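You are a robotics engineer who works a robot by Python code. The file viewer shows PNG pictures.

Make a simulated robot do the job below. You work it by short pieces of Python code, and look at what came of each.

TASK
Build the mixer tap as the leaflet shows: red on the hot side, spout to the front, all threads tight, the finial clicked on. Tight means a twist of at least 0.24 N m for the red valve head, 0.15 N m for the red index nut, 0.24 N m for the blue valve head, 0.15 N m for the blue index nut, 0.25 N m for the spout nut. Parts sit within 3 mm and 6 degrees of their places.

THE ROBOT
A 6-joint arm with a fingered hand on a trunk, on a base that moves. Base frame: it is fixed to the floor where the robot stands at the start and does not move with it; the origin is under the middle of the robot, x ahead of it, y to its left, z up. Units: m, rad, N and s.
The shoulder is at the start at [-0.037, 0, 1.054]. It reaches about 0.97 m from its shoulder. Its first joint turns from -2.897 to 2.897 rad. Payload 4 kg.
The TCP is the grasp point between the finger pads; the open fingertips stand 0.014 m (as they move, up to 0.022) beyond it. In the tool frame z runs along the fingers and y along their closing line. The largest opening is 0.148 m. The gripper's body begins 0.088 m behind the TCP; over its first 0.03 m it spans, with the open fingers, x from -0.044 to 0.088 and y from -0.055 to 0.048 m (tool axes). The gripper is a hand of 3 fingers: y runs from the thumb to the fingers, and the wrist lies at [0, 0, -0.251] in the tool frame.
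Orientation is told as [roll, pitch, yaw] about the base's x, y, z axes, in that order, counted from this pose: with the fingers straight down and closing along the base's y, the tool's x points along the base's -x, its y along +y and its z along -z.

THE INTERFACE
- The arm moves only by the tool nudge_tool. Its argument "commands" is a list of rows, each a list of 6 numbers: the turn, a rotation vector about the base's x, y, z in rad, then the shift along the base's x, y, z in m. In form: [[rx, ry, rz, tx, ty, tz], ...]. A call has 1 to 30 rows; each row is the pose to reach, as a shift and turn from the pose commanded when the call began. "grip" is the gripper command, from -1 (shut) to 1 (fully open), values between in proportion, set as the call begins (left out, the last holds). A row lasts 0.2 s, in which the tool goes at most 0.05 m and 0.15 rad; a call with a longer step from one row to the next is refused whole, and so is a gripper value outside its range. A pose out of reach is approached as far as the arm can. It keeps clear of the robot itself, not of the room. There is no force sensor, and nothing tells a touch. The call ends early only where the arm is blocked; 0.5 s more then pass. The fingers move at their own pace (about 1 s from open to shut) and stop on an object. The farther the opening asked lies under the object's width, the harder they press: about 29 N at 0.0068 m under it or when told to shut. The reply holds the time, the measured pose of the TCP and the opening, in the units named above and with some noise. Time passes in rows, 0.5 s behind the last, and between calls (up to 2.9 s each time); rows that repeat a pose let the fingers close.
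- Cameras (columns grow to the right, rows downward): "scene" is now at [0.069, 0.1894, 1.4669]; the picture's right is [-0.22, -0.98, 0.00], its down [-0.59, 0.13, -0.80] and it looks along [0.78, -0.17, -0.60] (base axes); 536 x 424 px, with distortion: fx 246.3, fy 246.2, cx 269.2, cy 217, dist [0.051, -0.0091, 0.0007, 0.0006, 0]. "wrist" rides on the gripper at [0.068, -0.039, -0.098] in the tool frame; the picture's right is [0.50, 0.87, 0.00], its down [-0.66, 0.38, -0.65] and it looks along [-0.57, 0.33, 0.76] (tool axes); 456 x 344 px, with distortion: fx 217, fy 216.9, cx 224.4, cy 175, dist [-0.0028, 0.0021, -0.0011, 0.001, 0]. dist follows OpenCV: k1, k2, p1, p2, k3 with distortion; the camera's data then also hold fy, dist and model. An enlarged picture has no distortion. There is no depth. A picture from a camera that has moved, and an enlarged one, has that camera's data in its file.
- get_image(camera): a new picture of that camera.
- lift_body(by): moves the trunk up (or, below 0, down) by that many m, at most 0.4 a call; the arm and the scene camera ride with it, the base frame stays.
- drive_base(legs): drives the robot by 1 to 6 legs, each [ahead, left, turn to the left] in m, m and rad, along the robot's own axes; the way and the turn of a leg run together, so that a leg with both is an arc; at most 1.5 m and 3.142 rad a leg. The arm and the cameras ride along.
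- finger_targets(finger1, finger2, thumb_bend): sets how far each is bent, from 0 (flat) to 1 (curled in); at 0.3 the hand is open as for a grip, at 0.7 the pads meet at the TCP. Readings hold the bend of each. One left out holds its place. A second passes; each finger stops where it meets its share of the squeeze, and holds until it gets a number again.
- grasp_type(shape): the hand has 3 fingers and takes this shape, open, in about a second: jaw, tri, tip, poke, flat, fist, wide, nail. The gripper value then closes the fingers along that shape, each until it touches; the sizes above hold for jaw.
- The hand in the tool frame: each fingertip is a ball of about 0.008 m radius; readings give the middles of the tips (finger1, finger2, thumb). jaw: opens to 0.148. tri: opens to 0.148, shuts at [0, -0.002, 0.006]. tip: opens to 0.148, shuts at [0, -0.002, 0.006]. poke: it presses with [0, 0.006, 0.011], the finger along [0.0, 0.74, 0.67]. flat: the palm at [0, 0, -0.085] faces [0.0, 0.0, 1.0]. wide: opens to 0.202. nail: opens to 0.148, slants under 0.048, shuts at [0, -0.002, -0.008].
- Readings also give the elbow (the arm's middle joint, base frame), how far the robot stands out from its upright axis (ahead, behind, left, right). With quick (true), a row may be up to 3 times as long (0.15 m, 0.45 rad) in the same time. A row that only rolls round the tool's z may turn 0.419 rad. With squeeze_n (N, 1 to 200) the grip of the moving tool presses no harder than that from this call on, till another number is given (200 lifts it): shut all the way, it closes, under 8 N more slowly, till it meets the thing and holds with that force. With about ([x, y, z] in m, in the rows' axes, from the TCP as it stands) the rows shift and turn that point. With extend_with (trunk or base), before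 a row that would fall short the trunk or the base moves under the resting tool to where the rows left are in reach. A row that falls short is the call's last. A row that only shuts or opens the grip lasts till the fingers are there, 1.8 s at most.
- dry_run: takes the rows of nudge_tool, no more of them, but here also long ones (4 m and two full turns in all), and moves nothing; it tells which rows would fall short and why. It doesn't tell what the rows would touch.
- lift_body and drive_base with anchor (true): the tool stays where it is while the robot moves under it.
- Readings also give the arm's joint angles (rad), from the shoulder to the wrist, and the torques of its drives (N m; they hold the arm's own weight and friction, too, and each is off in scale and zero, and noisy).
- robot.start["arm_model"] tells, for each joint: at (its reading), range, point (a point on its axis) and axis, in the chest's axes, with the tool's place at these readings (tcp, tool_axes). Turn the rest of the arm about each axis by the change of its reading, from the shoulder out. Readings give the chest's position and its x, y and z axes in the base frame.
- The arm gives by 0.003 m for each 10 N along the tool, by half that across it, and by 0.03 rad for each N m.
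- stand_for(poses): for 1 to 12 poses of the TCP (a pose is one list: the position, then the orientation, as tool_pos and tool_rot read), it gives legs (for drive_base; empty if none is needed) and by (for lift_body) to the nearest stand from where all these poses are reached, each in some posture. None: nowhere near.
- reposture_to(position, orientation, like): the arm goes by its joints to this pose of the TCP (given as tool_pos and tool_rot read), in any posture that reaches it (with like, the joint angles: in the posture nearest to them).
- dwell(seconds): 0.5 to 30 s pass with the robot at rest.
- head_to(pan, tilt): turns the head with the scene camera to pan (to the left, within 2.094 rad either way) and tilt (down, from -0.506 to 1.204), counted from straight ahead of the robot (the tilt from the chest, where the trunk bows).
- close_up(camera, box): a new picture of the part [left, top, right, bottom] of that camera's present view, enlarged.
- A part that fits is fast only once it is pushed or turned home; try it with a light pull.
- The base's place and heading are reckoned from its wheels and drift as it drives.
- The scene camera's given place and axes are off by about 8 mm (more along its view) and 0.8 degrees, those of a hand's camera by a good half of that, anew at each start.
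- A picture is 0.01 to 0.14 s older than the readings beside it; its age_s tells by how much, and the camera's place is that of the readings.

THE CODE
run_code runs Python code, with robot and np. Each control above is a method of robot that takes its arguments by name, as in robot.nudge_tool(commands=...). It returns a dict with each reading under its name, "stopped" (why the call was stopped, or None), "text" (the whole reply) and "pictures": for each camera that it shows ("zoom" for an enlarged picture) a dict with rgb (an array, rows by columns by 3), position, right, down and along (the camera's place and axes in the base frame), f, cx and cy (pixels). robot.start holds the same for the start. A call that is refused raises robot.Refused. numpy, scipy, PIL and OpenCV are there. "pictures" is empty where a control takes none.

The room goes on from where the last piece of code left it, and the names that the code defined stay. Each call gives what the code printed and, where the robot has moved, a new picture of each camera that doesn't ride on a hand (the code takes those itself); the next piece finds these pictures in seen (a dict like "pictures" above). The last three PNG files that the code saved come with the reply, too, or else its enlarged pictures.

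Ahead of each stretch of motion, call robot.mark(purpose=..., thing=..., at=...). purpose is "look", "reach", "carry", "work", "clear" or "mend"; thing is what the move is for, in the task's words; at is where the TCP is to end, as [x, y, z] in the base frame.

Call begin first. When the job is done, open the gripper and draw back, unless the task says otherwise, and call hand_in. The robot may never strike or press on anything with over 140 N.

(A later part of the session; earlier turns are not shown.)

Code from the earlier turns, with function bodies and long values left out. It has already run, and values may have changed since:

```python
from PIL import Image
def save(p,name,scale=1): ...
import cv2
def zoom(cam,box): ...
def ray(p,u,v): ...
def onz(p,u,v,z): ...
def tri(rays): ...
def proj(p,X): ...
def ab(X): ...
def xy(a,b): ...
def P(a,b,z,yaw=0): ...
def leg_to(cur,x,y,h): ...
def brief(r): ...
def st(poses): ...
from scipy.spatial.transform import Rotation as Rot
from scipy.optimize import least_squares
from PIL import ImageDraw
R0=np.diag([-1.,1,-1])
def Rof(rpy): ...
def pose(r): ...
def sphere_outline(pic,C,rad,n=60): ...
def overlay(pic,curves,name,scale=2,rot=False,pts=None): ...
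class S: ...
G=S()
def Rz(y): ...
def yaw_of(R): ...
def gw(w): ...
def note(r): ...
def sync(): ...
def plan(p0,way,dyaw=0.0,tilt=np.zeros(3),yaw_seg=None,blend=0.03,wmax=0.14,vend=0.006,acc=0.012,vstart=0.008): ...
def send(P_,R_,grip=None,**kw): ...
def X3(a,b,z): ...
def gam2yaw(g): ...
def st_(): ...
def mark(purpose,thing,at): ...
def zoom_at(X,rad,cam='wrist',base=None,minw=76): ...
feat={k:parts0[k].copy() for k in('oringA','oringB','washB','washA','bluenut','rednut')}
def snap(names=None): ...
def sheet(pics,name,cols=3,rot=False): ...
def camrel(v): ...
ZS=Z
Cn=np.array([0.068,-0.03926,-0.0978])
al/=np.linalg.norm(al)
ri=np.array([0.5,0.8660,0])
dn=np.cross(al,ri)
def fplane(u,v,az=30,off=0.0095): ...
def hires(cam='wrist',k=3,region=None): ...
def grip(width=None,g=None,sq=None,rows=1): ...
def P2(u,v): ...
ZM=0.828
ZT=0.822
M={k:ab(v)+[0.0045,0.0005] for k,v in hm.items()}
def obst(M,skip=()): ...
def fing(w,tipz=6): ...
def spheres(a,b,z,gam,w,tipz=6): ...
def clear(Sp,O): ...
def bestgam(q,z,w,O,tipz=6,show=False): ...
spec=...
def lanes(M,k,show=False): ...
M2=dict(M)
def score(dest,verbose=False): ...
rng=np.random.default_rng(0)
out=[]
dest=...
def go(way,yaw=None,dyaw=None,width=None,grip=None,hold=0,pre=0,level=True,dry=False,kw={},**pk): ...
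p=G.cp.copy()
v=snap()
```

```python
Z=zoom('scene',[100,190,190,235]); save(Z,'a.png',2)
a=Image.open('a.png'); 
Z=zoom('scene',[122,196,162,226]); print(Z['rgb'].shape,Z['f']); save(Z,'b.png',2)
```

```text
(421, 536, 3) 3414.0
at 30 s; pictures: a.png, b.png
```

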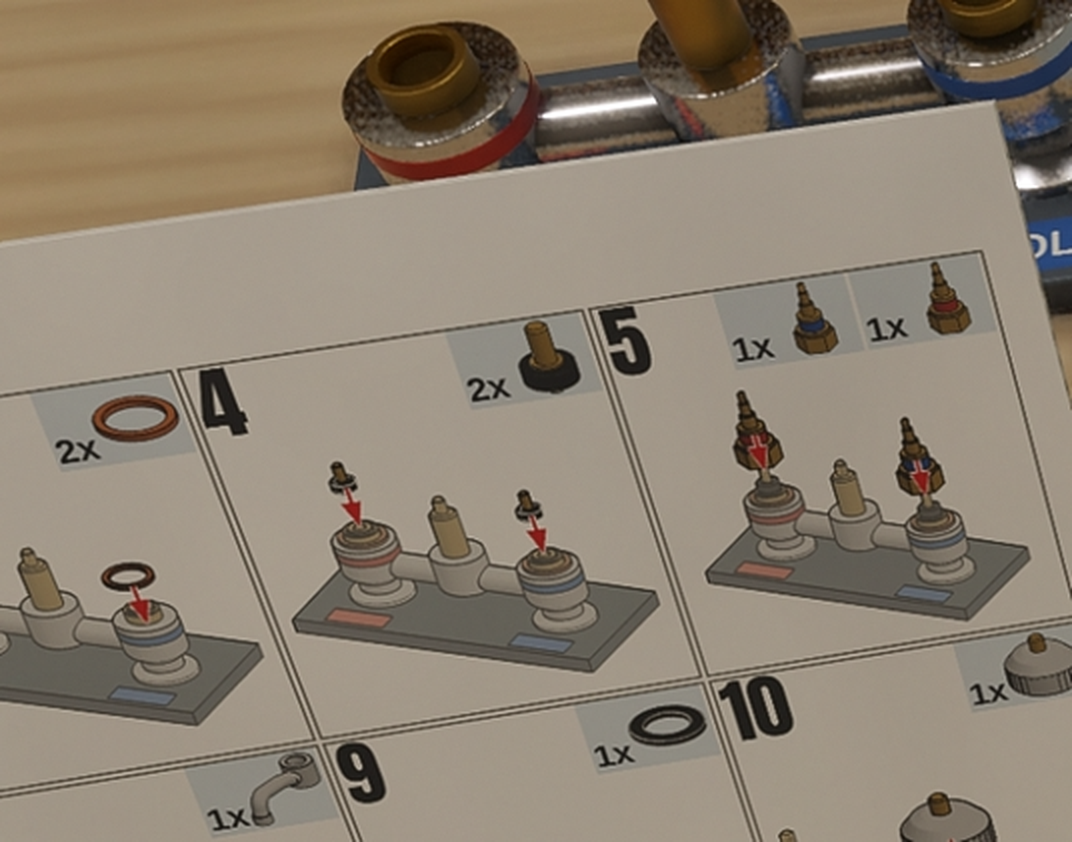

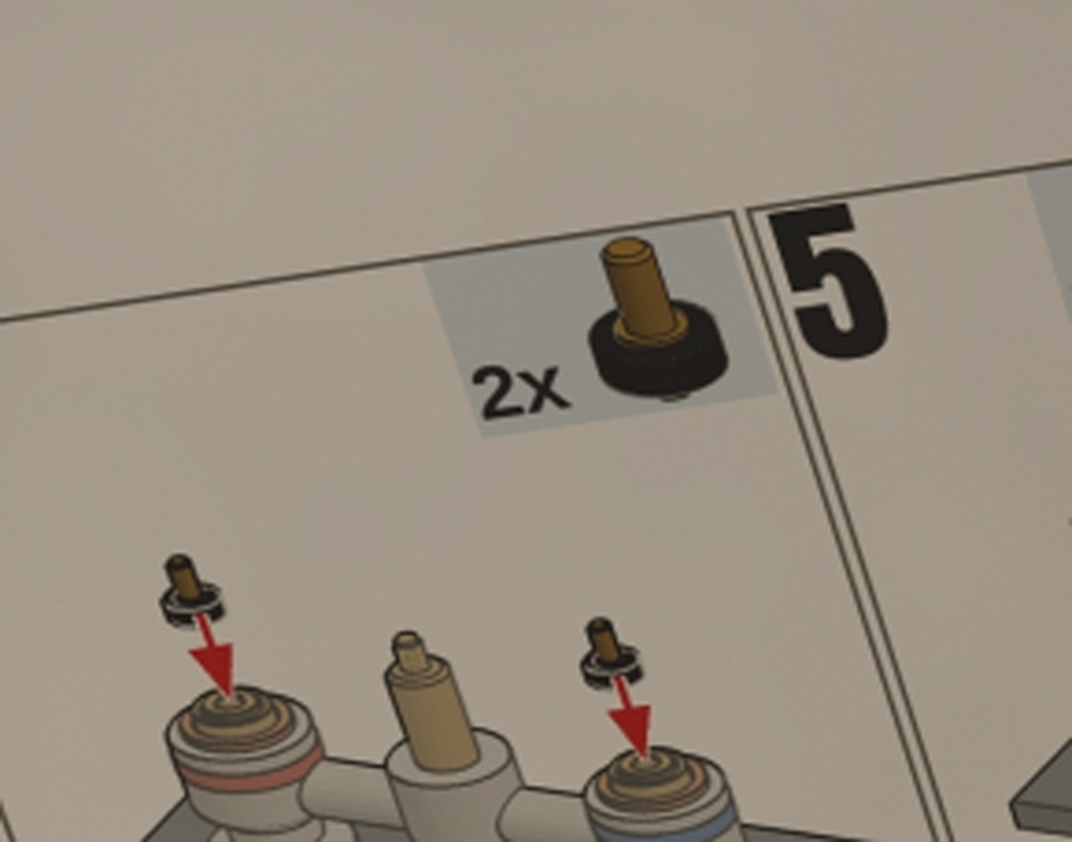

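```python
from scipy.ndimage import map_coordinates, gaussian_filter
def prep(pic,sig=1.0):
    if '_g' not in pic or pic['_sig']!=sig:
        im=np.asarray(pic['rgb']).astype(float); im=np.sqrt(im+8)*12
        pic['_g']=np.stack([gaussian_filter(im[...,c],sig) for c in range(3)]); pic['_sig']=sig
    return pic['_g']
def rays(pic,uv):
    uv=np.atleast_2d(uv).astype(float); f=pic['f']; fy=pic.get('fy',f)
    if pic.get('dist') is not None:
        K=np.array([[f,0,pic['cx']],[0,fy,pic['cy']],[0,0,1.]]); xy_=cv2.undistortPoints(uv[:,None,:],K,np.array(pic['dist'],float))[:,0]
    else: xy_=np.stack([(uv[:,0]-pic['cx'])/f,(uv[:,1]-pic['cy'])/fy],1)
    return np.c_[xy_,np.ones(len(uv))]
def Rc(pic):
    A=np.stack([pic['right'],pic['down'],pic['along']],1); U,_,Vt=np.linalg.svd(A); return U@Vt
def circ(pic,C,r,arc=(0,360),n=None):
    d=pic['position'][:2]-np.array(C[:2]); a0=np.arctan2(d[1],d[0])
    n=n or max(8,int((arc[1]-arc[0])/3)); t=a0+np.radians(np.linspace(arc[0],arc[1],n,endpoint=False))
    e=np.stack([np.cos(t),np.sin(t),0*t],1); return np.array(C)+r*e,e
def find_edges(pic,C,r,arc,pol,search,thr=1.0):
    """pol +1: brighter outside; -1: darker outside; 0: any colour step; or an rgb vector"""
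    g=prep(pic); X,e=circ(pic,C,r,arc); uv=proj(pic,X); tg=proj(pic,X+1e-4*np.cross([0,0,1],e))-uv; nr=np.stack([tg[:,1],-tg[:,0]],1); nr/=np.linalg.norm(nr,axis=1)[:,None]
    nr*=np.sign(((proj(pic,X+1e-4*e)-uv)*nr).sum(1))[:,None]
    s=np.arange(-search,search+.01,0.25); Pq=uv[:,None,:]+s[None,:,None]*nr[:,None,:]
    V=np.stack([map_coordinates(g[c],[Pq[...,1],Pq[...,0]],order=1,mode='nearest') for c in range(3)],-1)
    D=np.zeros_like(V); D[:,2:-2]=V[:,4:]-V[:,:-4]
    Rr=np.linalg.norm(D,axis=-1) if np.isscalar(pol) and pol==0 else (D.sum(-1)*pol/1.73 if np.isscalar(pol) else D@(np.array(pol)/np.linalg.norm(pol)))
    Rr=gaussian_filter(Rr,(0,1.5))*np.exp(-0.5*(s/(search*1.0))**2*0.5)
    i=Rr.argmax(1); ok=(i>3)&(i<len(s)-4)&(Rr.max(1)>thr); k=np.arange(len(i)); i=np.clip(i,1,len(s)-2)
    a,b,c=Rr[k,i-1],Rr[k,i],Rr[k,i+1]; off=s[i]+0.25*0.5*(a-c)/np.minimum(a-2*b+c,-1e-9)
    q=uv+off[:,None]*nr; H,W=g.shape[1:]; ok&=(q[:,0]>2)&(q[:,0]<W-3)&(q[:,1]>2)&(q[:,1]<H-3)
    return q[ok]
def backz(pic,uv,z):
    d=rays(pic,uv)@Rc(pic).T; o=pic['position']; return o+d*((z-o[2])/d[:,2])[:,None]
def fit(pic,C,model,free='xy',searches=(14,7,4,3),thr=1.0,verbose=True):
    """model: list of [r,h,arc,pol]; free: 'xy','xyz','xyr' (all radii), 'xys' """
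    C=np.array(C,float); model=[list(m) for m in model]
    for sr in searches:
        E=[find_edges(pic,C+[0,0,m[1]],m[0],m[2],m[3],sr,thr) for m in model]
        pxm=np.linalg.norm(C-pic['position'])/pic['f']
        def res(x):
            z=C[2]+(x[2] if 'z' in free else 0); out=[]
            for j,(m,e) in enumerate(zip(model,E)):
                if len(e): out.append(np.linalg.norm(backz(pic,e,z+m[1])[:,:2]-C[:2]-x[:2],axis=1)-m[0]-(x[3+j] if 'r' in free else 0)-(x[-1]*m[0]/.01 if 's' in free else 0))
            return np.r_[np.concatenate(out)/pxm,x/0.02]
        sol=least_squares(res,np.zeros(4+len(model)),loss='cauchy',f_scale=max(0.5,sr/6),x_scale=1e-3); x=sol.x
        rr=res(x)[:-len(x)]
        C=C+[x[0],x[1],x[2] if 'z' in free else 0]
        for j,m in enumerate(model): m[0]+=(x[3+j] if 'r' in free else 0)+(x[-1]*m[0]/.01 if 's' in free else 0)
    inl=np.abs(rr)<1.3; k=np.cumsum([0]+[len(e) for e in E]); E=[e[inl[k[j]:k[j+1]]] for j,e in enumerate(E)]
    out=dict(C=C,model=model,E=E,rms=float(np.sqrt(np.mean(rr[inl]**2))) if inl.any() else 9,n=[len(e) for e in E],pic=pic)
    if verbose: print('C',C,'r',[round(m[0]*1000,2) for m in model],'n',out['n'],'rms',round(out['rms'],2))
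    return out
def draw(pic,items,scale=2):
    im=Image.fromarray(np.asarray(pic['rgb']).astype(np.uint8)); im=im.resize((int(im.width*scale),int(im.height*scale)),Image.BICUBIC); d=ImageDraw.Draw(im)
    cols=['red','lime','cyan','magenta','yellow','white']
    for i,(C,model) in enumerate(items):
        for m in model:
            for q in (proj(pic,circ(pic,np.array(C)+[0,0,m[1]],m[0],m[2],n=max(6,int((m[2][1]-m[2][0])/6)))[0])+.5)*scale-.5: d.rectangle([q[0]-.5,q[1]-.5,q[0]+.5,q[1]+.5],fill=cols[i%6])
    return im
def tile(ims,name,cols=3):
    w=max(i.width for i in ims);h=max(i.height for i in ims); im=Image.new('RGB',(w*min(cols,len(ims)),h*((len(ims)+cols-1)//cols)))
    for i,a in enumerate(ims): im.paste(a,((i%cols)*w,(i//cols)*h))
    im.save(name)
FAR=(100,260); NEAR=(-80,80)
def ringm(Ro,Ri,t,pol=1): 
    n=-pol if np.isscalar(pol) else [-p for p in pol]
    return [[Ro,t,FAR,pol],[Ro,0,NEAR,pol],[Ri,t,(-65,65),n],[Ri,0,(115,245),n]]
ims=[]
for i,v in enumerate(G.views):
    print(i,list(v['z']))
for i,k in ((0,'oringA'),(0,'oringB'),(4,'oringB'),(5,'oringB'),(6,'oringA'),(0,'washB')):
    pic=G.views[i]['z'][k]; m=ringm(.019,.0115,.003) if 'oring' in k else ringm(.019,.0145,.0025,[-1,0.2,1])
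    f=fit(pic,X3(*M[k],ZM),m,'xyr',searches=(25,14,7,4,3)); ims.append(draw(pic,[(f['C'],f['model'])],1)); print(ab(f['C']))
tile(ims,'a.png')
```

```text
0 ['oringA', 'oringB', 'washB', 'washA', 'bluenut', 'rednut']
1 ['washB', 'washA', 'rednut']
2 ['washA', 'rednut']
3 ['washA', 'rednut']
4 ['oringB', 'washB']
5 ['oringB']
6 ['oringA', 'washB', 'washA', 'bluenut', 'rednut']
C [ 0.8791 -0.515   0.828 ] r [np.float64(18.91), np.float64(18.92), np.float64(11.85), np.float64(11.83)] n [53, 53, 43, 43] rms 0.1
[0.7658 0.2964]
C [ 1.1745 -0.4467  0.828 ] r [np.float64(18.94), np.float64(19.04), np.float64(12.07), np.float64(11.95)] n [53, 53, 43, 43] rms 0.15
[0.8436 0.5895]
C [ 1.1696 -0.4577  0.828 ] r [np.float64(19.02), np.float64(18.85), np.float64(11.56), np.float64(11.64)] n [36, 53, 43, 43] rms 0.53
[0.8511 0.58  ]
C [ 1.169  -0.4545  0.828 ] r [np.float64(19.61), np.float64(19.09), np.float64(11.55), np.float64(11.77)] n [29, 49, 43, 43] rms 0.56
[0.848  0.5809]
C [ 0.878  -0.5218  0.828 ] r [np.float64(18.72), np.float64(18.69), np.float64(11.47), np.float64(11.53)] n [53, 53, 43, 43] rms 0.28
[0.7713 0.2922]
C [ 1.0925 -0.4062  0.828 ] r [np.float64(19.57), np.float64(19.69), np.float64(14.97), np.float64(14.82)] n [53, 53, 43, 43] rms 0.15
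[0.7695 0.536 ]
at 30 s; pictures: a.png
```

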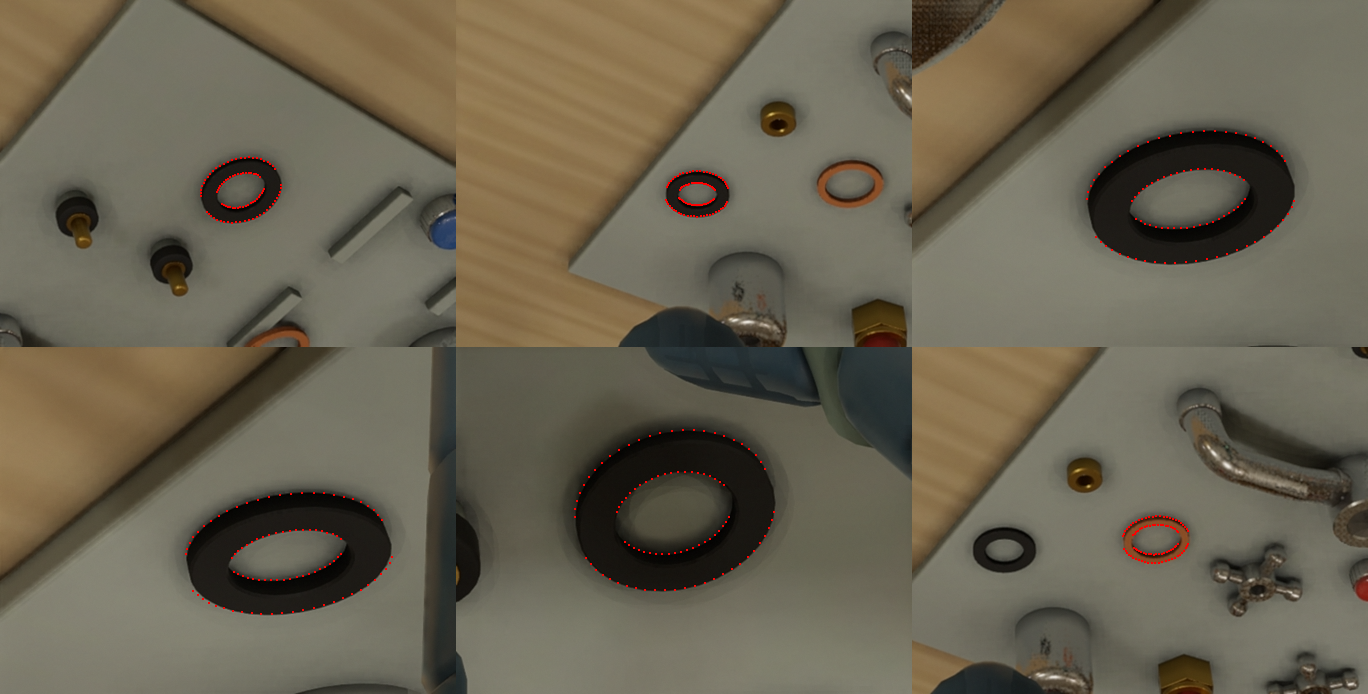

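```python
for i,v in enumerate(G.views):
    w=v['full']; cp,cR=v['cmd']; p,R=pose(v['r'])
    RW=Rc(w); RN=np.stack([ri,dn,al],1)
    Rt=RW@RN.T; pt=w['position']-Rt@Cn   # tool pose implied by the camera pose
    print(i,'cam-cmd',((pt-cp)*1000).round(1),(Rot.from_matrix(Rt@cR.T).as_rotvec()*1000).round(1),'| read-cmd',((p-cp)*1000).round(1),(Rot.from_matrix(R@cR.T).as_rotvec()*1000).round(1),'| chest',v['r']['chest position'],v['r']['robot x, y, heading'])
```

```text
0 cam-cmd [ 0.1 -0.2 -0.4] [-0.8  1.8  0.5] | read-cmd [0. 0. 0.] [0. 0. 0.] | chest [0.4899, -0.7633, 1.1611] [0.5264, -0.7439, 0.485]
1 cam-cmd [-0.2 -1.4 -1.6] [-2.9 -0.1  1.2] | read-cmd [-0.6  0.9 -0.6] [-1.3 -1.8 -0. ] | chest [0.4898, -0.7631, 1.1611] [0.5266, -0.744, 0.485]
2 cam-cmd [ 0.4  0.3 -0.1] [ 0.7 -2.6 -1.1] | read-cmd [-1.   0.8 -0.8] [ 1.4 -2.7 -0. ] | chest [0.4897, -0.7631, 1.1611] [0.5266, -0.744, 0.485]
3 cam-cmd [ 0.2 -0.1 -0.2] [ 0.6 -2.7 -1.1] | read-cmd [-1.3  0.3 -0.9] [ 1.4 -2.7 -0. ] | chest [0.4897, -0.7632, 1.1611] [0.5266, -0.744, 0.485]
4 cam-cmd [-0.1 -1.1 -2.4] [ 0.2 -2.7 -1. ] | read-cmd [0.4 1.5 0.5] [ 0.5 -0.9 -0. ] | chest [0.4897, -0.7632, 1.1611] [0.5266, -0.744, 0.485]
5 cam-cmd [-0.5  0.9  0.2] [0.2 1.6 0.1] | read-cmd [0.7 1.6 0.9] [ 1.4 -2.7 -0. ] | chest [0.4898, -0.7632, 1.1611] [0.5266, -0.744, 0.485]
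6 cam-cmd [-0.8  0.5 -1.3] [ 1.4 -1.5 -0.8] | read-cmd [-2.   0.4  0. ] [ 1.2  0.8 -3.6] | chest [0.4897, -0.7631, 1.1611] [0.5266, -0.744, 0.485]
at 30 s; pictures: none, as the robot has not moved
```

```python
G.mt=Cn.copy(); G.mR=np.stack([ri,dn,al],1)
def setpose(pic,cmd):
    cp,cR=cmd; pic['position']=cp+cR@G.mt; A=cR@G.mR; pic['right'],pic['down'],pic['along']=A[:,0],A[:,1],A[:,2]; pic['cmd']=cmd; return pic
def allpics(v): return [v['full']]+list(v['z'].values())+([v['hi']] if 'hi' in v else [])
G.views[1]['z']['seatA']=ZS
for v in G.views:
    for pic in allpics(v): setpose(pic,v['cmd'])
def crop(pic,X,half):
    u,v=proj(pic,X)[0]; H,W=pic['rgb'].shape[:2]; x0=int(np.clip(u-half*4/3,0,max(0,W-half*8/3))); y0=int(np.clip(v-half,0,max(0,H-2*half)))
    o={k:q for k,q in pic.items() if k not in('_g','_sig')}; o['rgb']=pic['rgb'][y0:y0+2*half,x0:x0+int(half*8/3)]; o['cx']=pic['cx']-x0; o['cy']=pic['cy']-y0; return o
MOD=dict(oring=ringm(.0189,.0117,.004),wash=ringm(.0196,.0149,.0025,[-1,0.2,1]),
  seat=[[.0098,.009,FAR,[-.3,.2,1]],[.0098,0,NEAR,[-.3,.2,1]]],
  jump=[[.0095,.013,(100,140),1],[.0095,.013,(220,260),1],[.0095,.006,NEAR,1]])
OBS=[]
def tryfit(vi,key,pic,C=None,half=None,free='xys',searches=(20,10,5,3),typ=None):
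    typ=typ or key[:-1]; C=X3(*M[key],ZM) if C is None else C
    if half: pic=crop(pic,C+[0,0,.004],half)
    f=fit(pic,C,MOD[typ],free,searches=searches,verbose=False); f.update(vi=vi,key=key,typ=typ)
    print(vi,key,ab(f['C']),'r0 %.2f'%(f['model'][0][0]*1000),f['n'],'rms %.2f'%f['rms']); return f
V=G.views; L=[]
for vi,key,pic,half in [(0,'oringA',V[0]['z']['oringA'],70),(0,'oringB',V[0]['z']['oringB'],70),(0,'washB',V[0]['z']['washB'],70),(0,'seatB',V[0]['z']['washB'],70),(0,'jumpA',V[0]['z']['oringA'],70),(0,'jumpB',V[0]['z']['oringA'],70),(0,'seatA',V[0]['z']['washA'],70),
    (1,'seatA',ZS,70),(2,'seatA',V[2]['hi'],70),(4,'oringB',V[4]['z']['oringB'],100),(5,'oringB',V[5]['z']['oringB'],100),(6,'oringA',V[6]['z']['oringA'],100),(6,'jumpB',V[6]['hi'],70),(6,'jumpA',V[6]['hi'],70),(6,'seatB',V[6]['hi'],70)]:
    L.append(tryfit(vi,key,pic,half=half))
tile([draw(f['pic'],[(f['C'],f['model'])],200/f['pic']['rgb'].shape[0]) for f in L],'a.png',5)
```

```text
0 oringA [0.7656 0.2975] r0 18.70 [53, 53, 39, 24] rms 0.63
0 oringB [0.8519 0.5765] r0 4.63 [22, 11, 28, 0] rms 0.57
0 washB [0.7686 0.538 ] r0 19.68 [53, 53, 43, 43] rms 0.17
0 seatB [0.8673 0.484 ] r0 27.88 [6, 2] rms 0.38
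0 jumpA [0.7693 0.3472] r0 9.83 [13, 13, 53] rms 0.06
0 jumpB [0.8301 0.3467] r0 9.82 [13, 13, 53] rms 0.06
0 seatA [0.6769 0.342 ] r0 107.28 [3, 0] rms 0.08
1 seatA [0.5852 0.3977] r0 9.72 [39, 51] rms 0.24
2 seatA [0.5865 0.3951] r0 9.68 [53, 23] rms 0.31
4 oringB [0.8478 0.5821] r0 18.70 [53, 53, 0, 0] rms 0.35
5 oringB [0.85   0.5802] r0 18.58 [53, 53, 0, 0] rms 0.36
6 oringA [0.7715 0.2923] r0 18.52 [53, 53, 22, 2] rms 0.53
6 jumpB [0.8359 0.3399] r0 9.83 [13, 13, 53] rms 0.12
6 jumpA [0.7752 0.3402] r0 9.83 [13, 13, 53] rms 0.09
6 seatB [0.8446 0.499 ] r0 9.61 [34, 33] rms 0.29
at 30 s; pictures: a.png
```

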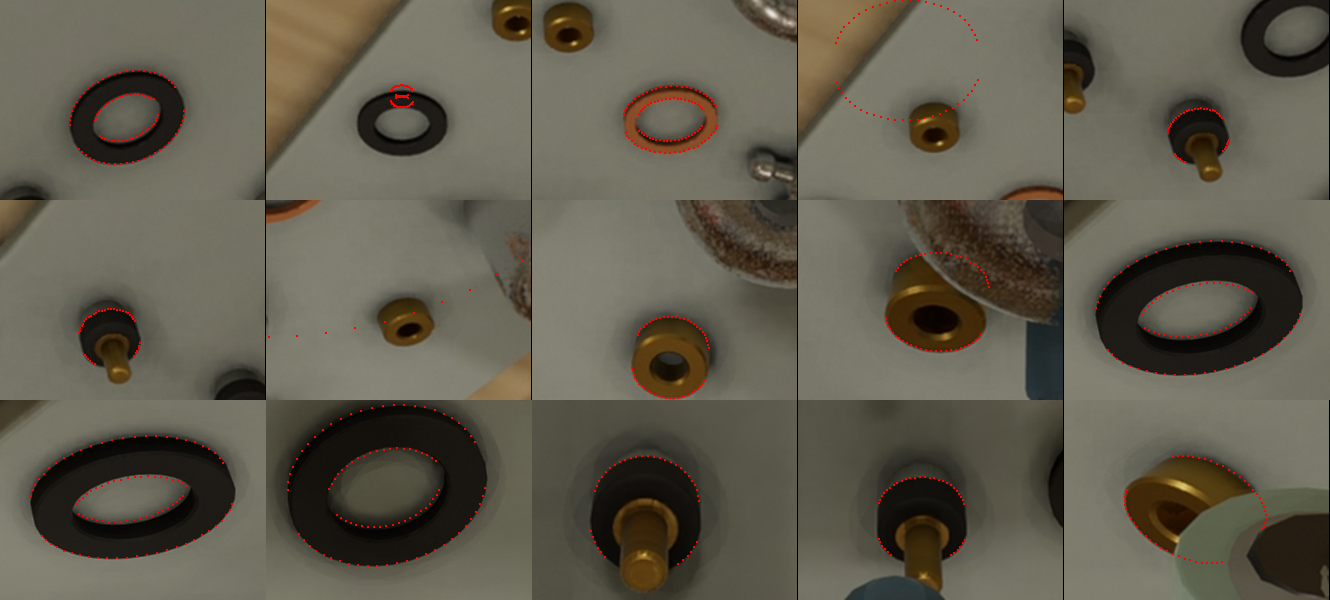

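```python
def coarse(pic,C,model,rng_=0.012,step=None):
    g=prep(pic,2.0); pxm=np.linalg.norm(np.array(C)-pic['position'])/pic['f']; step=step or max(pxm*1.5,rng_/30)
    xs=np.arange(-rng_,rng_+1e-9,step); DX,DY=np.meshgrid(xs,xs); D=np.stack([DX.ravel(),DY.ravel(),0*DX.ravel()],1); sc=np.zeros(len(D))
    for r,h,arc,pol in model:
        X,e=circ(pic,np.array(C)+[0,0,h],r,arc,n=max(5,int((arc[1]-arc[0])/8)))
        def samp(Y):
            uv=proj(pic,(Y[None]+D[:,None]).reshape(-1,3)); return np.stack([map_coordinates(g[c],[uv[:,1],uv[:,0]],order=1,mode='nearest') for c in range(3)],-1).reshape(len(D),-1,3)
        dv=samp(X+e*pxm*2.5)-samp(X-e*pxm*2.5)
        s=np.linalg.norm(dv,axis=-1) if np.isscalar(pol) and pol==0 else (dv.sum(-1)*pol/1.73 if np.isscalar(pol) else dv@(np.array(pol)/np.linalg.norm(pol)))
        sc+=(np.sign(s)*np.sqrt(np.abs(s))).sum(1)
    return np.array(C)+D[sc.argmax()]
MOD['oring']=ringm(.0187,.0117,.003)
def tryfit(vi,key,pic,C=None,half=None,free='xys',searches=(6,4,3),typ=None,rng_=0.014,quiet=False):
    typ=typ or key[:-1]; C=X3(*M[key],ZM) if C is None else C
    C=coarse(pic,C,MOD[typ],rng_)
    if half: pic=crop(pic,C+[0,0,.004],half)
    f=fit(pic,C,MOD[typ],free,searches=searches,verbose=False); f.update(vi=vi,key=key,typ=typ)
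    if not quiet: print(vi,key,ab(f['C']),'z %.4f'%f['C'][2],'r0 %.2f'%(f['model'][0][0]*1000),f['n'],'rms %.2f'%f['rms'])
    return f
L=[]
for vi,key,pic,half in [(0,'oringA',V[0]['z']['oringA'],70),(0,'oringB',V[0]['z']['oringB'],70),(0,'washB',V[0]['z']['washB'],70),(0,'seatB',V[0]['z']['washB'],70),(0,'jumpA',V[0]['z']['oringA'],70),(0,'jumpB',V[0]['z']['oringA'],70),(0,'seatA',V[0]['z']['washA'],70),
    (1,'seatA',ZS,70),(2,'seatA',V[2]['hi'],70),(4,'oringB',V[4]['z']['oringB'],100),(5,'oringB',V[5]['z']['oringB'],100),(6,'oringA',V[6]['z']['oringA'],100),(6,'jumpB',V[6]['hi'],70),(6,'jumpA',V[6]['hi'],70),(6,'seatB',V[6]['hi'],70)]:
    L.append(tryfit(vi,key,pic,half=half,free='xyr' if 'ring' in key else 'xys'))
def BA(L,sig_p=0.0004,sig_r=0.0012,fixmount=False,basez=None,verbose=True):
    keys=sorted({f['key'] for f in L}); typs=sorted({f['typ'] for f in L}); vis=sorted({f['vi'] for f in L})
    X0={k:np.mean([f['C'][:2] for f in L if f['key']==k],0) for k in keys}
    rs={t:sorted({m[0] for m in MOD[t]}) for t in typs}; hs={t:sorted({m[1] for m in MOD[t]}-{0}) for t in typs}
    ix={}; n=7
    for k in keys: ix[k]=n; n+=2
    for t in typs: ix[t]=n; n+=len(rs[t])+len(hs[t])
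    for v in vis: ix[v]=n; n+=6
    RY=[[rays(f['pic'],e[::2]) if len(e) else None for e in f['E']] for f in L]
    def res(x):
        out=[]; mR=Rot.from_rotvec(x[3:6]).as_matrix()@G.mR; mt=G.mt+x[:3]
        for f,ry in zip(L,RY):
            cp,cR=f['pic']['cmd']; i=ix[f['vi']]; cp=cp+x[i:i+3]; cR=Rot.from_rotvec(x[i+3:i+6]).as_matrix()@cR
            o=cp+cR@mt; A=cR@mR; c=X0[f['key']]+x[ix[f['key']]:ix[f['key']]+2]; t=f['typ']
            for m,q in zip(MOD[t],ry):
                if q is None: continue
                r=m[0]+x[ix[t]+rs[t].index(m[0])]; z=f['C'][2]+x[6]+m[1]+(x[ix[t]+len(rs[t])+hs[t].index(m[1])] if m[1] else 0)
                d=q@A.T; Pq=o+d*((z-o[2])/d[:,2])[:,None]
                out.append((np.linalg.norm(Pq[:,:2]-c,axis=1)-r)/(np.linalg.norm(f['C']-o)/f['pic']['f'])/0.8)
        pr=[x[:3]/(1e-6 if fixmount else .004),x[3:6]/(1e-6 if fixmount else .008),[x[6]/.01]]+[x[ix[t]:ix[t]+len(rs[t])+len(hs[t])]/.002 for t in typs]+[np.r_[x[ix[v]:ix[v]+3]/sig_p,x[ix[v]+3:ix[v]+6]/sig_r] for v in vis]
        return np.concatenate(out+pr)
    sol=least_squares(res,np.zeros(n),x_scale=1e-3); x=sol.x; sd=np.sqrt(np.diag(np.linalg.inv(sol.jac.T@sol.jac)))
    if verbose:
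        print('cost',sol.cost,len(sol.fun)); print('mount dt mm',(x[:3]*1e3).round(2),'+-',(sd[:3]*1e3).round(2),'dr mrad',(x[3:6]*1e3).round(1),'+-',(sd[3:6]*1e3).round(1),'dz',round(x[6]*1e3,2),'+-',round(sd[6]*1e3,2))
        for t in typs: print(t,((np.r_[rs[t],hs[t]]+x[ix[t]:ix[t]+len(rs[t])+len(hs[t])])*1e3).round(2))
        for v in vis: print('view',v,(x[ix[v]:ix[v]+6]*1e3).round(2))
    return dict(x=x,pos={k:X0[k]+x[ix[k]:ix[k]+2] for k in keys})
B=BA(L); print({k:ab(v) for k,v in B['pos'].items()})
```

```text
0 oringA [0.7652 0.2977] z 0.8280 r0 18.94 [53, 53, 43, 43] rms 0.11
0 oringB [0.8429 0.5917] z 0.8280 r0 19.01 [53, 53, 43, 43] rms 0.16
0 washB [0.7686 0.538 ] z 0.8280 r0 19.68 [53, 53, 43, 43] rms 0.17
0 seatB [0.8385 0.5092] z 0.8280 r0 9.58 [53, 53] rms 0.13
0 jumpA [0.7693 0.3472] z 0.8280 r0 9.83 [13, 13, 53] rms 0.06
0 jumpB [0.8301 0.3467] z 0.8280 r0 9.82 [13, 13, 53] rms 0.06
0 seatA [0.5775 0.4034] z 0.8280 r0 9.62 [53, 53] rms 0.11
1 seatA [0.5852 0.3977] z 0.8280 r0 9.72 [39, 51] rms 0.24
2 seatA [0.5865 0.3951] z 0.8280 r0 9.68 [53, 23] rms 0.31
4 oringB [0.8472 0.5826] z 0.8280 r0 19.41 [36, 53, 43, 43] rms 0.53
5 oringB [0.8494 0.5807] z 0.8280 r0 19.54 [27, 49, 43, 43] rms 0.55
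6 oringA [0.771  0.2922] z 0.8280 r0 18.88 [53, 53, 43, 43] rms 0.28
6 jumpB [0.8359 0.3399] z 0.8280 r0 9.83 [13, 13, 53] rms 0.12
6 jumpA [0.7752 0.3402] z 0.8280 r0 9.83 [13, 13, 53] rms 0.09
6 seatB [0.8446 0.499 ] z 0.8280 r0 9.61 [34, 33] rms 0.29
cost 70.80363426259458 1009
mount dt mm [-1.58  1.1  -3.29] +- [0.57 0.58 3.7 ] dr mrad [ 6.7 10.   1.4] +- [0.9 1.  1.3] dz 1.66 +- 3.71
jump [ 9.83  7.99 14.65]
oring [11.68 18.73  3.33]
seat [9.71 8.75]
wash [14.58 19.35  2.4 ]
view 0 [-0.18 -0.17 -0.09 -0.31  1.38  0.43]
view 1 [-0.26 -0.42 -0.49 -0.71  0.55 -0.11]
view 2 [ 0.34  0.32 -0.03 -0.08  0.13  0.05]
view 4 [-0.05 -0.51 -0.47 -0.25 -0.43  0.08]
view 5 [ 0.2   0.76  0.34  0.33 -0.64 -0.28]
view 6 [-0.06 -0.01  0.78  1.12  0.03 -0.2 ]
{'jumpA': array([0.776 , 0.3403]), 'jumpB': array([0.836 , 0.3399]), 'oringA': array([0.7704, 0.2922]), 'oringB': array([0.8495, 0.5813]), 'seatA': array([0.5863, 0.396 ]), 'seatB': array([0.8443, 0.5008]), 'washB': array([0.7758, 0.5286])}
at 30 s; pictures: none, as the robot has not moved
```

```python
x=B['x']; G.mt=G.mt+[x[0],x[1],0]; G.mR=Rot.from_rotvec(x[3:6]).as_matrix()@G.mR; ZM=0.828+x[6]+x[2]; ZT=ZM-0.006; print(ZM)
def reposeall():
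    for v in G.views:
        for pic in allpics(v): setpose(pic,v['cmd'])
    for f in L: setpose(f['pic'],f['pic']['cmd'])
reposeall()
for f in L: f['C'][2]=ZM
MOD['oring']=ringm(.01873,.01168,.0033); MOD['wash']=ringm(.01935,.01458,.0024,[-1,0.2,1])
MOD['seat']=[[.0097,.00875,FAR,[-.3,.2,1]],[.0097,0,NEAR,[-.3,.2,1]]]
MOD['jump']=[[.00983,.01465,(100,140),1],[.00983,.01465,(220,260),1],[.00983,.008,NEAR,1]]
for k,q in B['pos'].items(): M[k]=ab(q)
def cmdnow(): return (G.cp.copy(),G.cR.copy())
def wfull(): return setpose(robot.get_image(camera='wrist')['pictures']['wrist'],cmdnow())
def wz(X,rad=0.02,base=None):
    z=zoom_at(X,rad,base=base if base is not None else wfull())
    return None if z is None else setpose(z,cmdnow())
def whi(k=3,region=None): return setpose(hires(k=k,region=region),cmdnow())
def newview():
    v=dict(full=wfull(),r=G.log[-1],cmd=cmdnow(),z={}); G.views.append(v); return v,len(G.views)-1
J=X3(*M['jumpB'],ZM); Z=wz(J+[0,0,.015])
f=fit(Z,J,MOD['jump'],'xy'); J=f['C']
f2=fit(Z,J+[0,0,.031],[[.0037,0,(95,265),0]],'xy',searches=(10,5,3))
o=Z['position']; d=f2['C']-o; t=((J[:2]-o[:2])@d[:2])/(d[:2]@d[:2]); print('stem top',(o+t*d)-J)
draw(Z,[(J,f['model']),(f2['C'],f2['model'])]).save('a.png')
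go([(np.r_[J[:2],0.88],0.02),(np.r_[J[:2],ZM+0.024+0.006],0.012)],width=0.03); st_(); print(G.last['fingertips'])
v,vi=newview(); v['z']['jumpB']=Z=wz(J+[0,0,.015],0.03); f=tryfit(vi,'jumpB',Z,J,free='xy',rng_=0.004); L.append(f); print('offset mm',(f['C']-G.cp)*1e3)
tips=[sphere_outline(Z,G.cp+G.cR@np.array(t),0.008) for t in G.last['fingertips']]
overlay(Z,tips,'b.png')
```

```text
0.8263712615595287
C [ 0.9505 -0.557   0.8264] r [9.83, 9.83, 9.83] n [13, 13, 53] rms 0.25
C [ 0.9504 -0.5569  0.8574] r [3.7] n [44] rms 0.18
stem top [-0.     -0.      0.0313]
t 31.4 ab [0.8364 0.3397] z 0.8583 err mm [-0.0943 -0.0745  1.9287] rot err [ 0.0012  0.0008 -0.0036] w 0.0282 bend [0.64, 0.64, 0.62] q [0.066, 0.682, 0.0, 1.916, 0.016, 0.456, -2.525] tq [0.11, -17.56, 0.11, -3.82, 0.01, -0.07, 0.01]
[[0.0175, 0.0097, 0.0045], [-0.0174, 0.0098, 0.0049], [-0.0005, -0.0216, 0.0044]]
7 jumpB [0.8369 0.34  ] z 0.8264 r0 9.83 [13, 11, 45] rms 0.37
offset mm [  0.4061  -0.338  -30.    ]
at 31 s; pictures: scene, a.png, b.png
```

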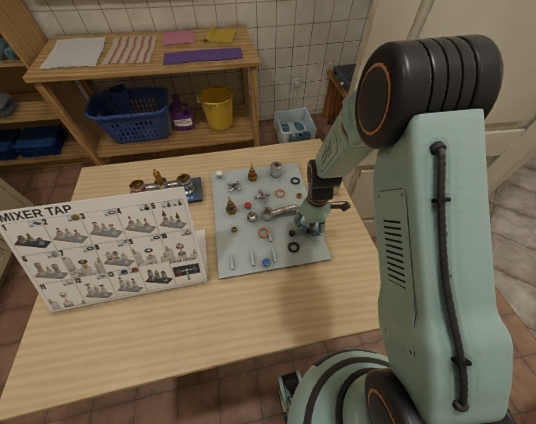

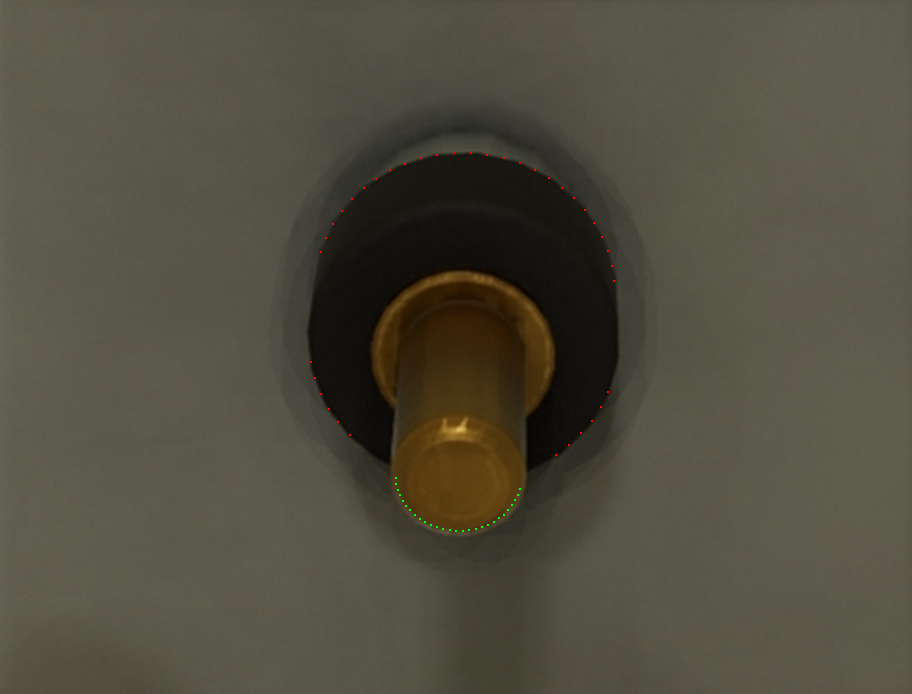

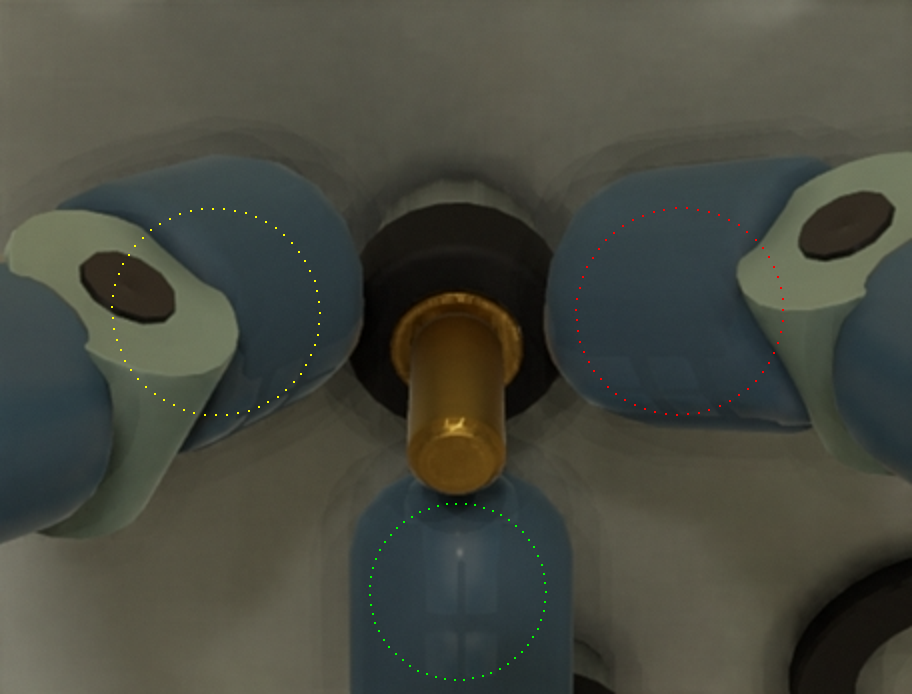

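```python
mark('carry','jumper',X3(0.98,0.515,0.905))
grip(g=-1,sq=8); st_(); print(G.last['fingertips'])
Z=wz(J+[0,0,.015],0.03)
tips=[sphere_outline(Z,G.cp+G.cR@np.array(t),0.008) for t in G.last['fingertips']]
overlay(Z,tips+[proj(Z,circ(Z,J+[0,0,m[1]],m[0],m[2])[0]) for m in MOD['jump']],'b.png')
```

```text
t 32.7 ab [0.8351 0.3396] z 0.8587 err mm [-0.7943  1.0255  2.3287] rot err [ 0.0008 -0.0012 -0.0036] w 0.0032 bend [0.68, 0.67, 0.7] q [0.068, 0.679, 0.0, 1.916, 0.014, 0.457, -2.524] tq [-0.18, -16.11, 0.27, -3.77, 0.09, -0.44, 0.04]
[[0.0086, 0.0056, 0.006], [-0.0109, 0.0058, 0.0061], [0.0002, -0.0099, 0.007]]
at 33 s; pictures: scene, b.png
```

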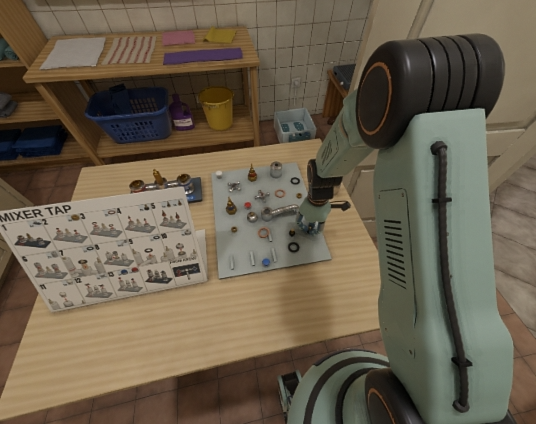

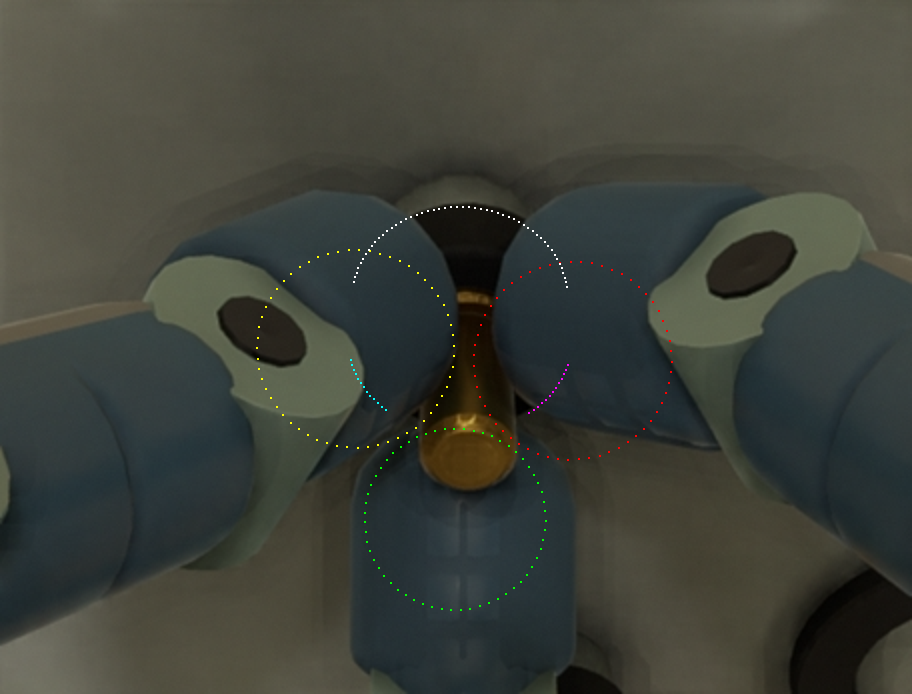

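```python
setpose(ZS,V[1]['cmd'])
Xh,e=tri([ray(ZS,*P2(452,396)),ray(V[2]['hi'],677,558)]); print(Xh,e,Xh[2]-ZM)
f=fit(V[2]['hi'],Xh,[[.0073,0,(0,360),0]],'xyr',searches=(6,4,3)); f=fit(ZS,Xh,[[.0073,0,(0,360),0]],'xyr',searches=(6,4,3))
HS=Xh[2]-ZM
SA=onz(V[5]['full'],*P2(451,369),ZT+HS); print(SA,ab(SA)); M['shroudA']=ab(SA)
p=G.cp.copy(); hj=0.030-0.008   # TCP above the disc's underside
pre=np.r_[SA[:2],SA[2]+hj+0.02]
go([(p+[0,0,0.015],0.008),(np.r_[p[:2],0.935],0.03),(np.r_[pre[:2],0.935],0.045),(pre,0.015)],blend=0.035,vstart=0.004); st_(); print(G.last['fingertips'])
v,vi=newview(); Z=wz(SA+[0,0,.012],0.045); v['z']['shroudA']=Z; save(Z,'a.png',2)
save(setpose(zoom('scene',[255,205,345,275]),cmdnow()),'b.png',2)
```

```text
[ 0.8236 -0.3478  0.8731] [np.float64(1.9593034810649985e-05), np.float64(1.9593034810718886e-05)] 0.04670057209470613
C [ 0.824  -0.3472  0.8731] r [np.float64(8.18)] n [106] rms 0.42
C [ 0.8237 -0.3479  0.8731] r [np.float64(7.93)] n [109] rms 0.31
[ 1.1717 -0.6034  0.8671] [0.9809 0.5137]
t 35.4 ab [0.9806 0.5129] z 0.9109 err mm [-0.821  -0.1207  1.8282] rot err [ 0.0012  0.0008 -0.0036] w 0.0027 bend [0.69, 0.68, 0.7] q [0.267, 1.012, 0.0, 0.981, 0.028, 1.063, -2.724] tq [1.27, -23.57, 0.26, -6.54, -0.02, -0.09, -0.07]
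[[0.008, 0.0054, 0.0066], [-0.0095, 0.0067, 0.0046], [-0.0004, -0.0077, 0.0056]]
at 35 s; pictures: scene, a.png, b.png
```

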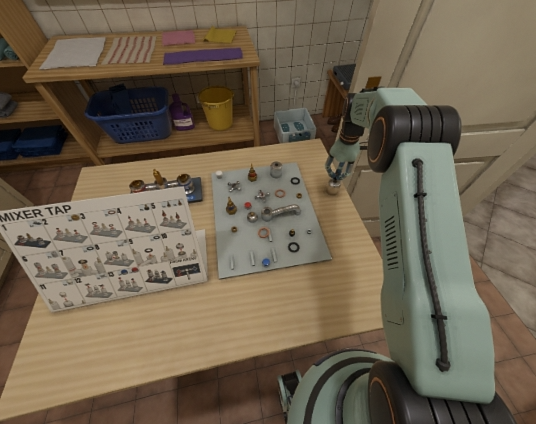

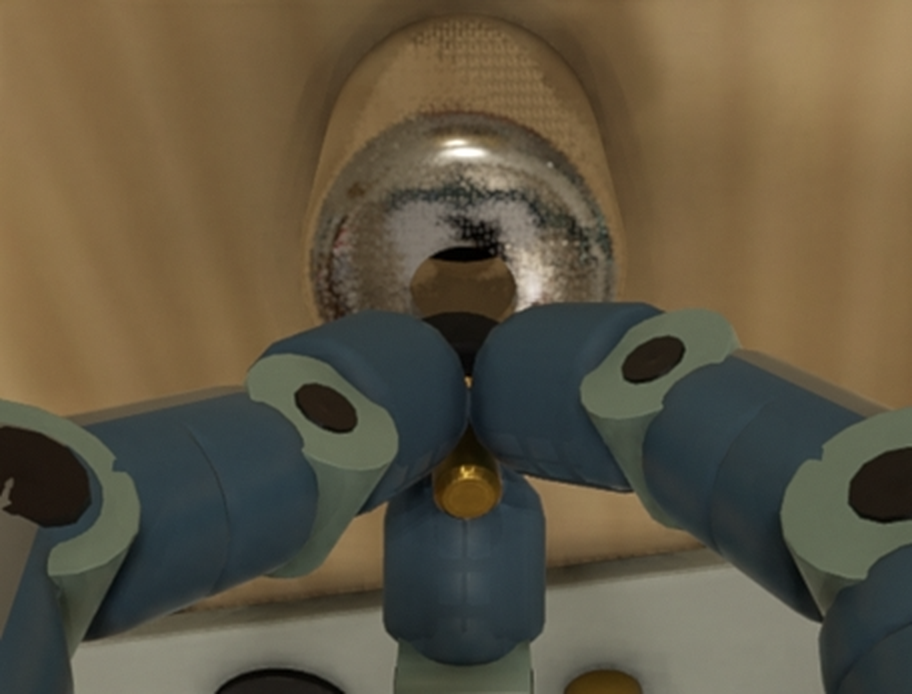

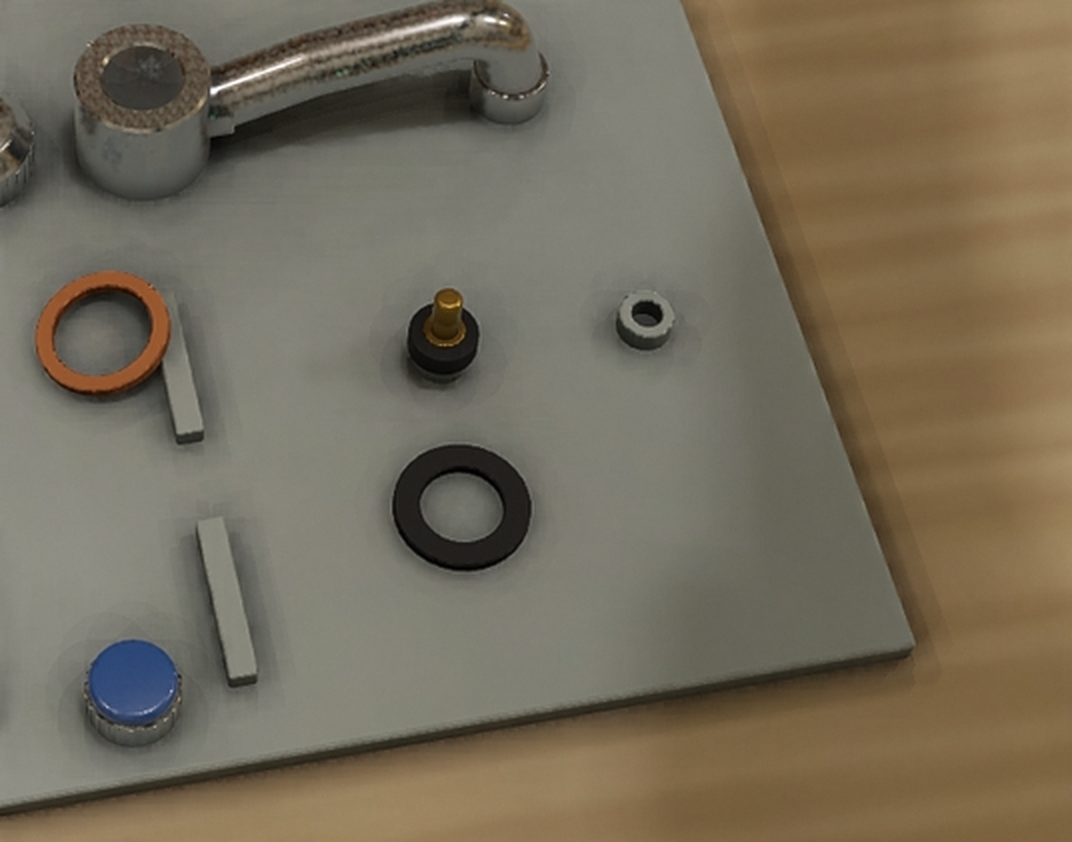

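```python
Z=wz(SA+[0,0,-.012],0.04); 
fb=fit(Z,np.r_[SA[:2],ZT],[[.023,0,(-65,65),0]],'xyr',searches=(12,6,4,3))
fh=fit(Z,SA,[[.008,0,(-110,110),0]],'xyr',searches=(12,6,4,3))
print((fh['C']-fb['C'])*1e3)
Z2=wz(G.cp+[0,0,-.008],0.02)
Jh=G.cp+[0,0,-0.030]
fs=fit(Z2,Jh+[0,0,.0313],[[.0037,0,(95,265),0]],'xy',searches=(20,10,5,3))
fd=fit(Z2,Jh+[0,0,.008],[[.00983,0,(-22,22),1]],'xy',searches=(20,10,5,3))
print('stem',G.cR.T@(fs['C']-G.cp)*1e3,'disc',G.cR.T@(fd['C']-G.cp)*1e3)
tile([draw(Z,[(fb['C'],fb['model']),(fh['C'],fh['model'])],1.5),draw(Z2,[(fs['C'],fs['model']),(fd['C'],fd['model'])],1.5)],'a.png')
```

```text
C [ 1.1714 -0.6053  0.8204] r [np.float64(23.26)] n [43] rms 0.16
C [ 1.1712 -0.6046  0.8671] r [np.float64(7.63)] n [69] rms 0.4
[-0.255   0.7572 46.7006]
C [ 1.1707 -0.6037  0.9104] r [3.7] n [46] rms 0.55
C [ 1.1715 -0.6033  0.8871] r [9.83] n [14] rms 0.16
stem [ 0.5621  0.9196 -1.3   ] disc [-0.0506  0.1876 22.    ]
at 35 s; pictures: a.png
```

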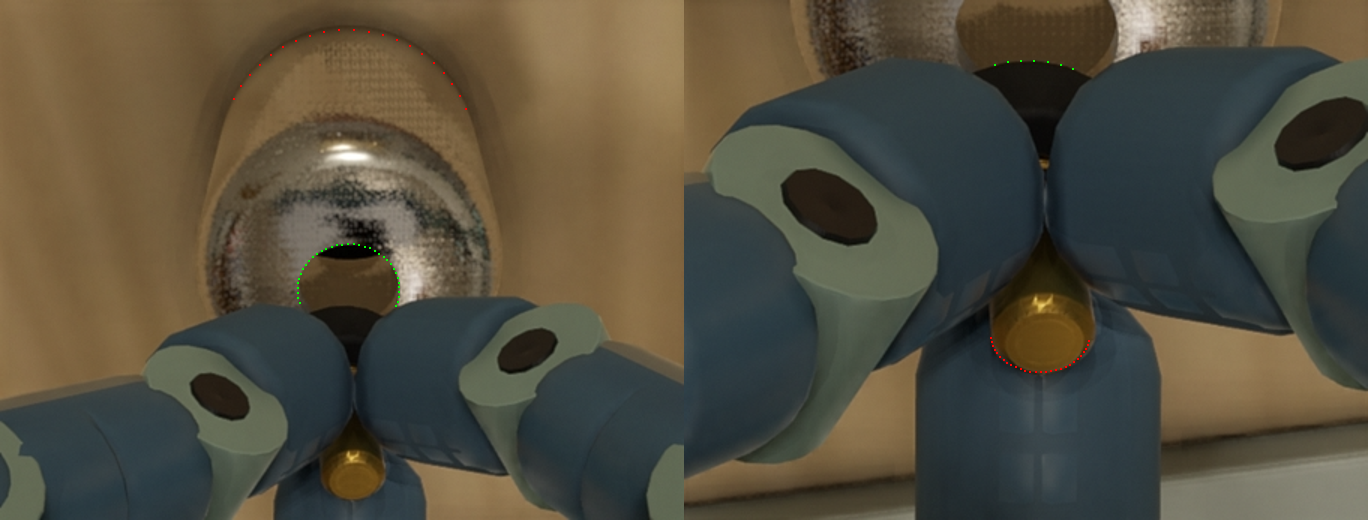

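```python
SA=np.array([1.1714,-0.6053,0.8683]); M['shroudA']=ab(SA)
t=SA+(G.cp-fd['C'])+[0,0,0.0003]
go([(t+[0,0,.008],0.008),(t,0.005)],vend=0.003,blend=0.004); st_()
Z2=wz(G.cp+[0,0,-.018],0.03); 
fd=fit(Z2,G.cp+[0,0,-.022],[[.00983,0,(-22,22),1]],'xy',searches=(20,10,5,3)); print(G.cR.T@(fd['C']-G.cp)*1e3)
draw(Z2,[(fd['C'],fd['model']),(SA,[[.0076,0,(0,360),0],[.0232,-.0479,(-70,70),0]])]).save('a.png')
```

```text
t 36.2 ab [0.9815 0.512 ] z 0.8941 err mm [-1.0728  0.6888  3.5   ] rot err [ 0.0008 -0.0012 -0.0036] w 0.003 bend [0.69, 0.68, 0.7] q [0.269, 1.037, 0.0, 0.986, 0.03, 1.033, -2.728] tq [1.06, -21.05, 0.26, -5.73, 0.07, -0.1, -0.04]
C [ 1.1705 -0.6083  0.8686] r [9.83] n [7] rms 0.62
[ 3.0428  0.4304 22.    ]
at 36 s; pictures: scene, a.png
```

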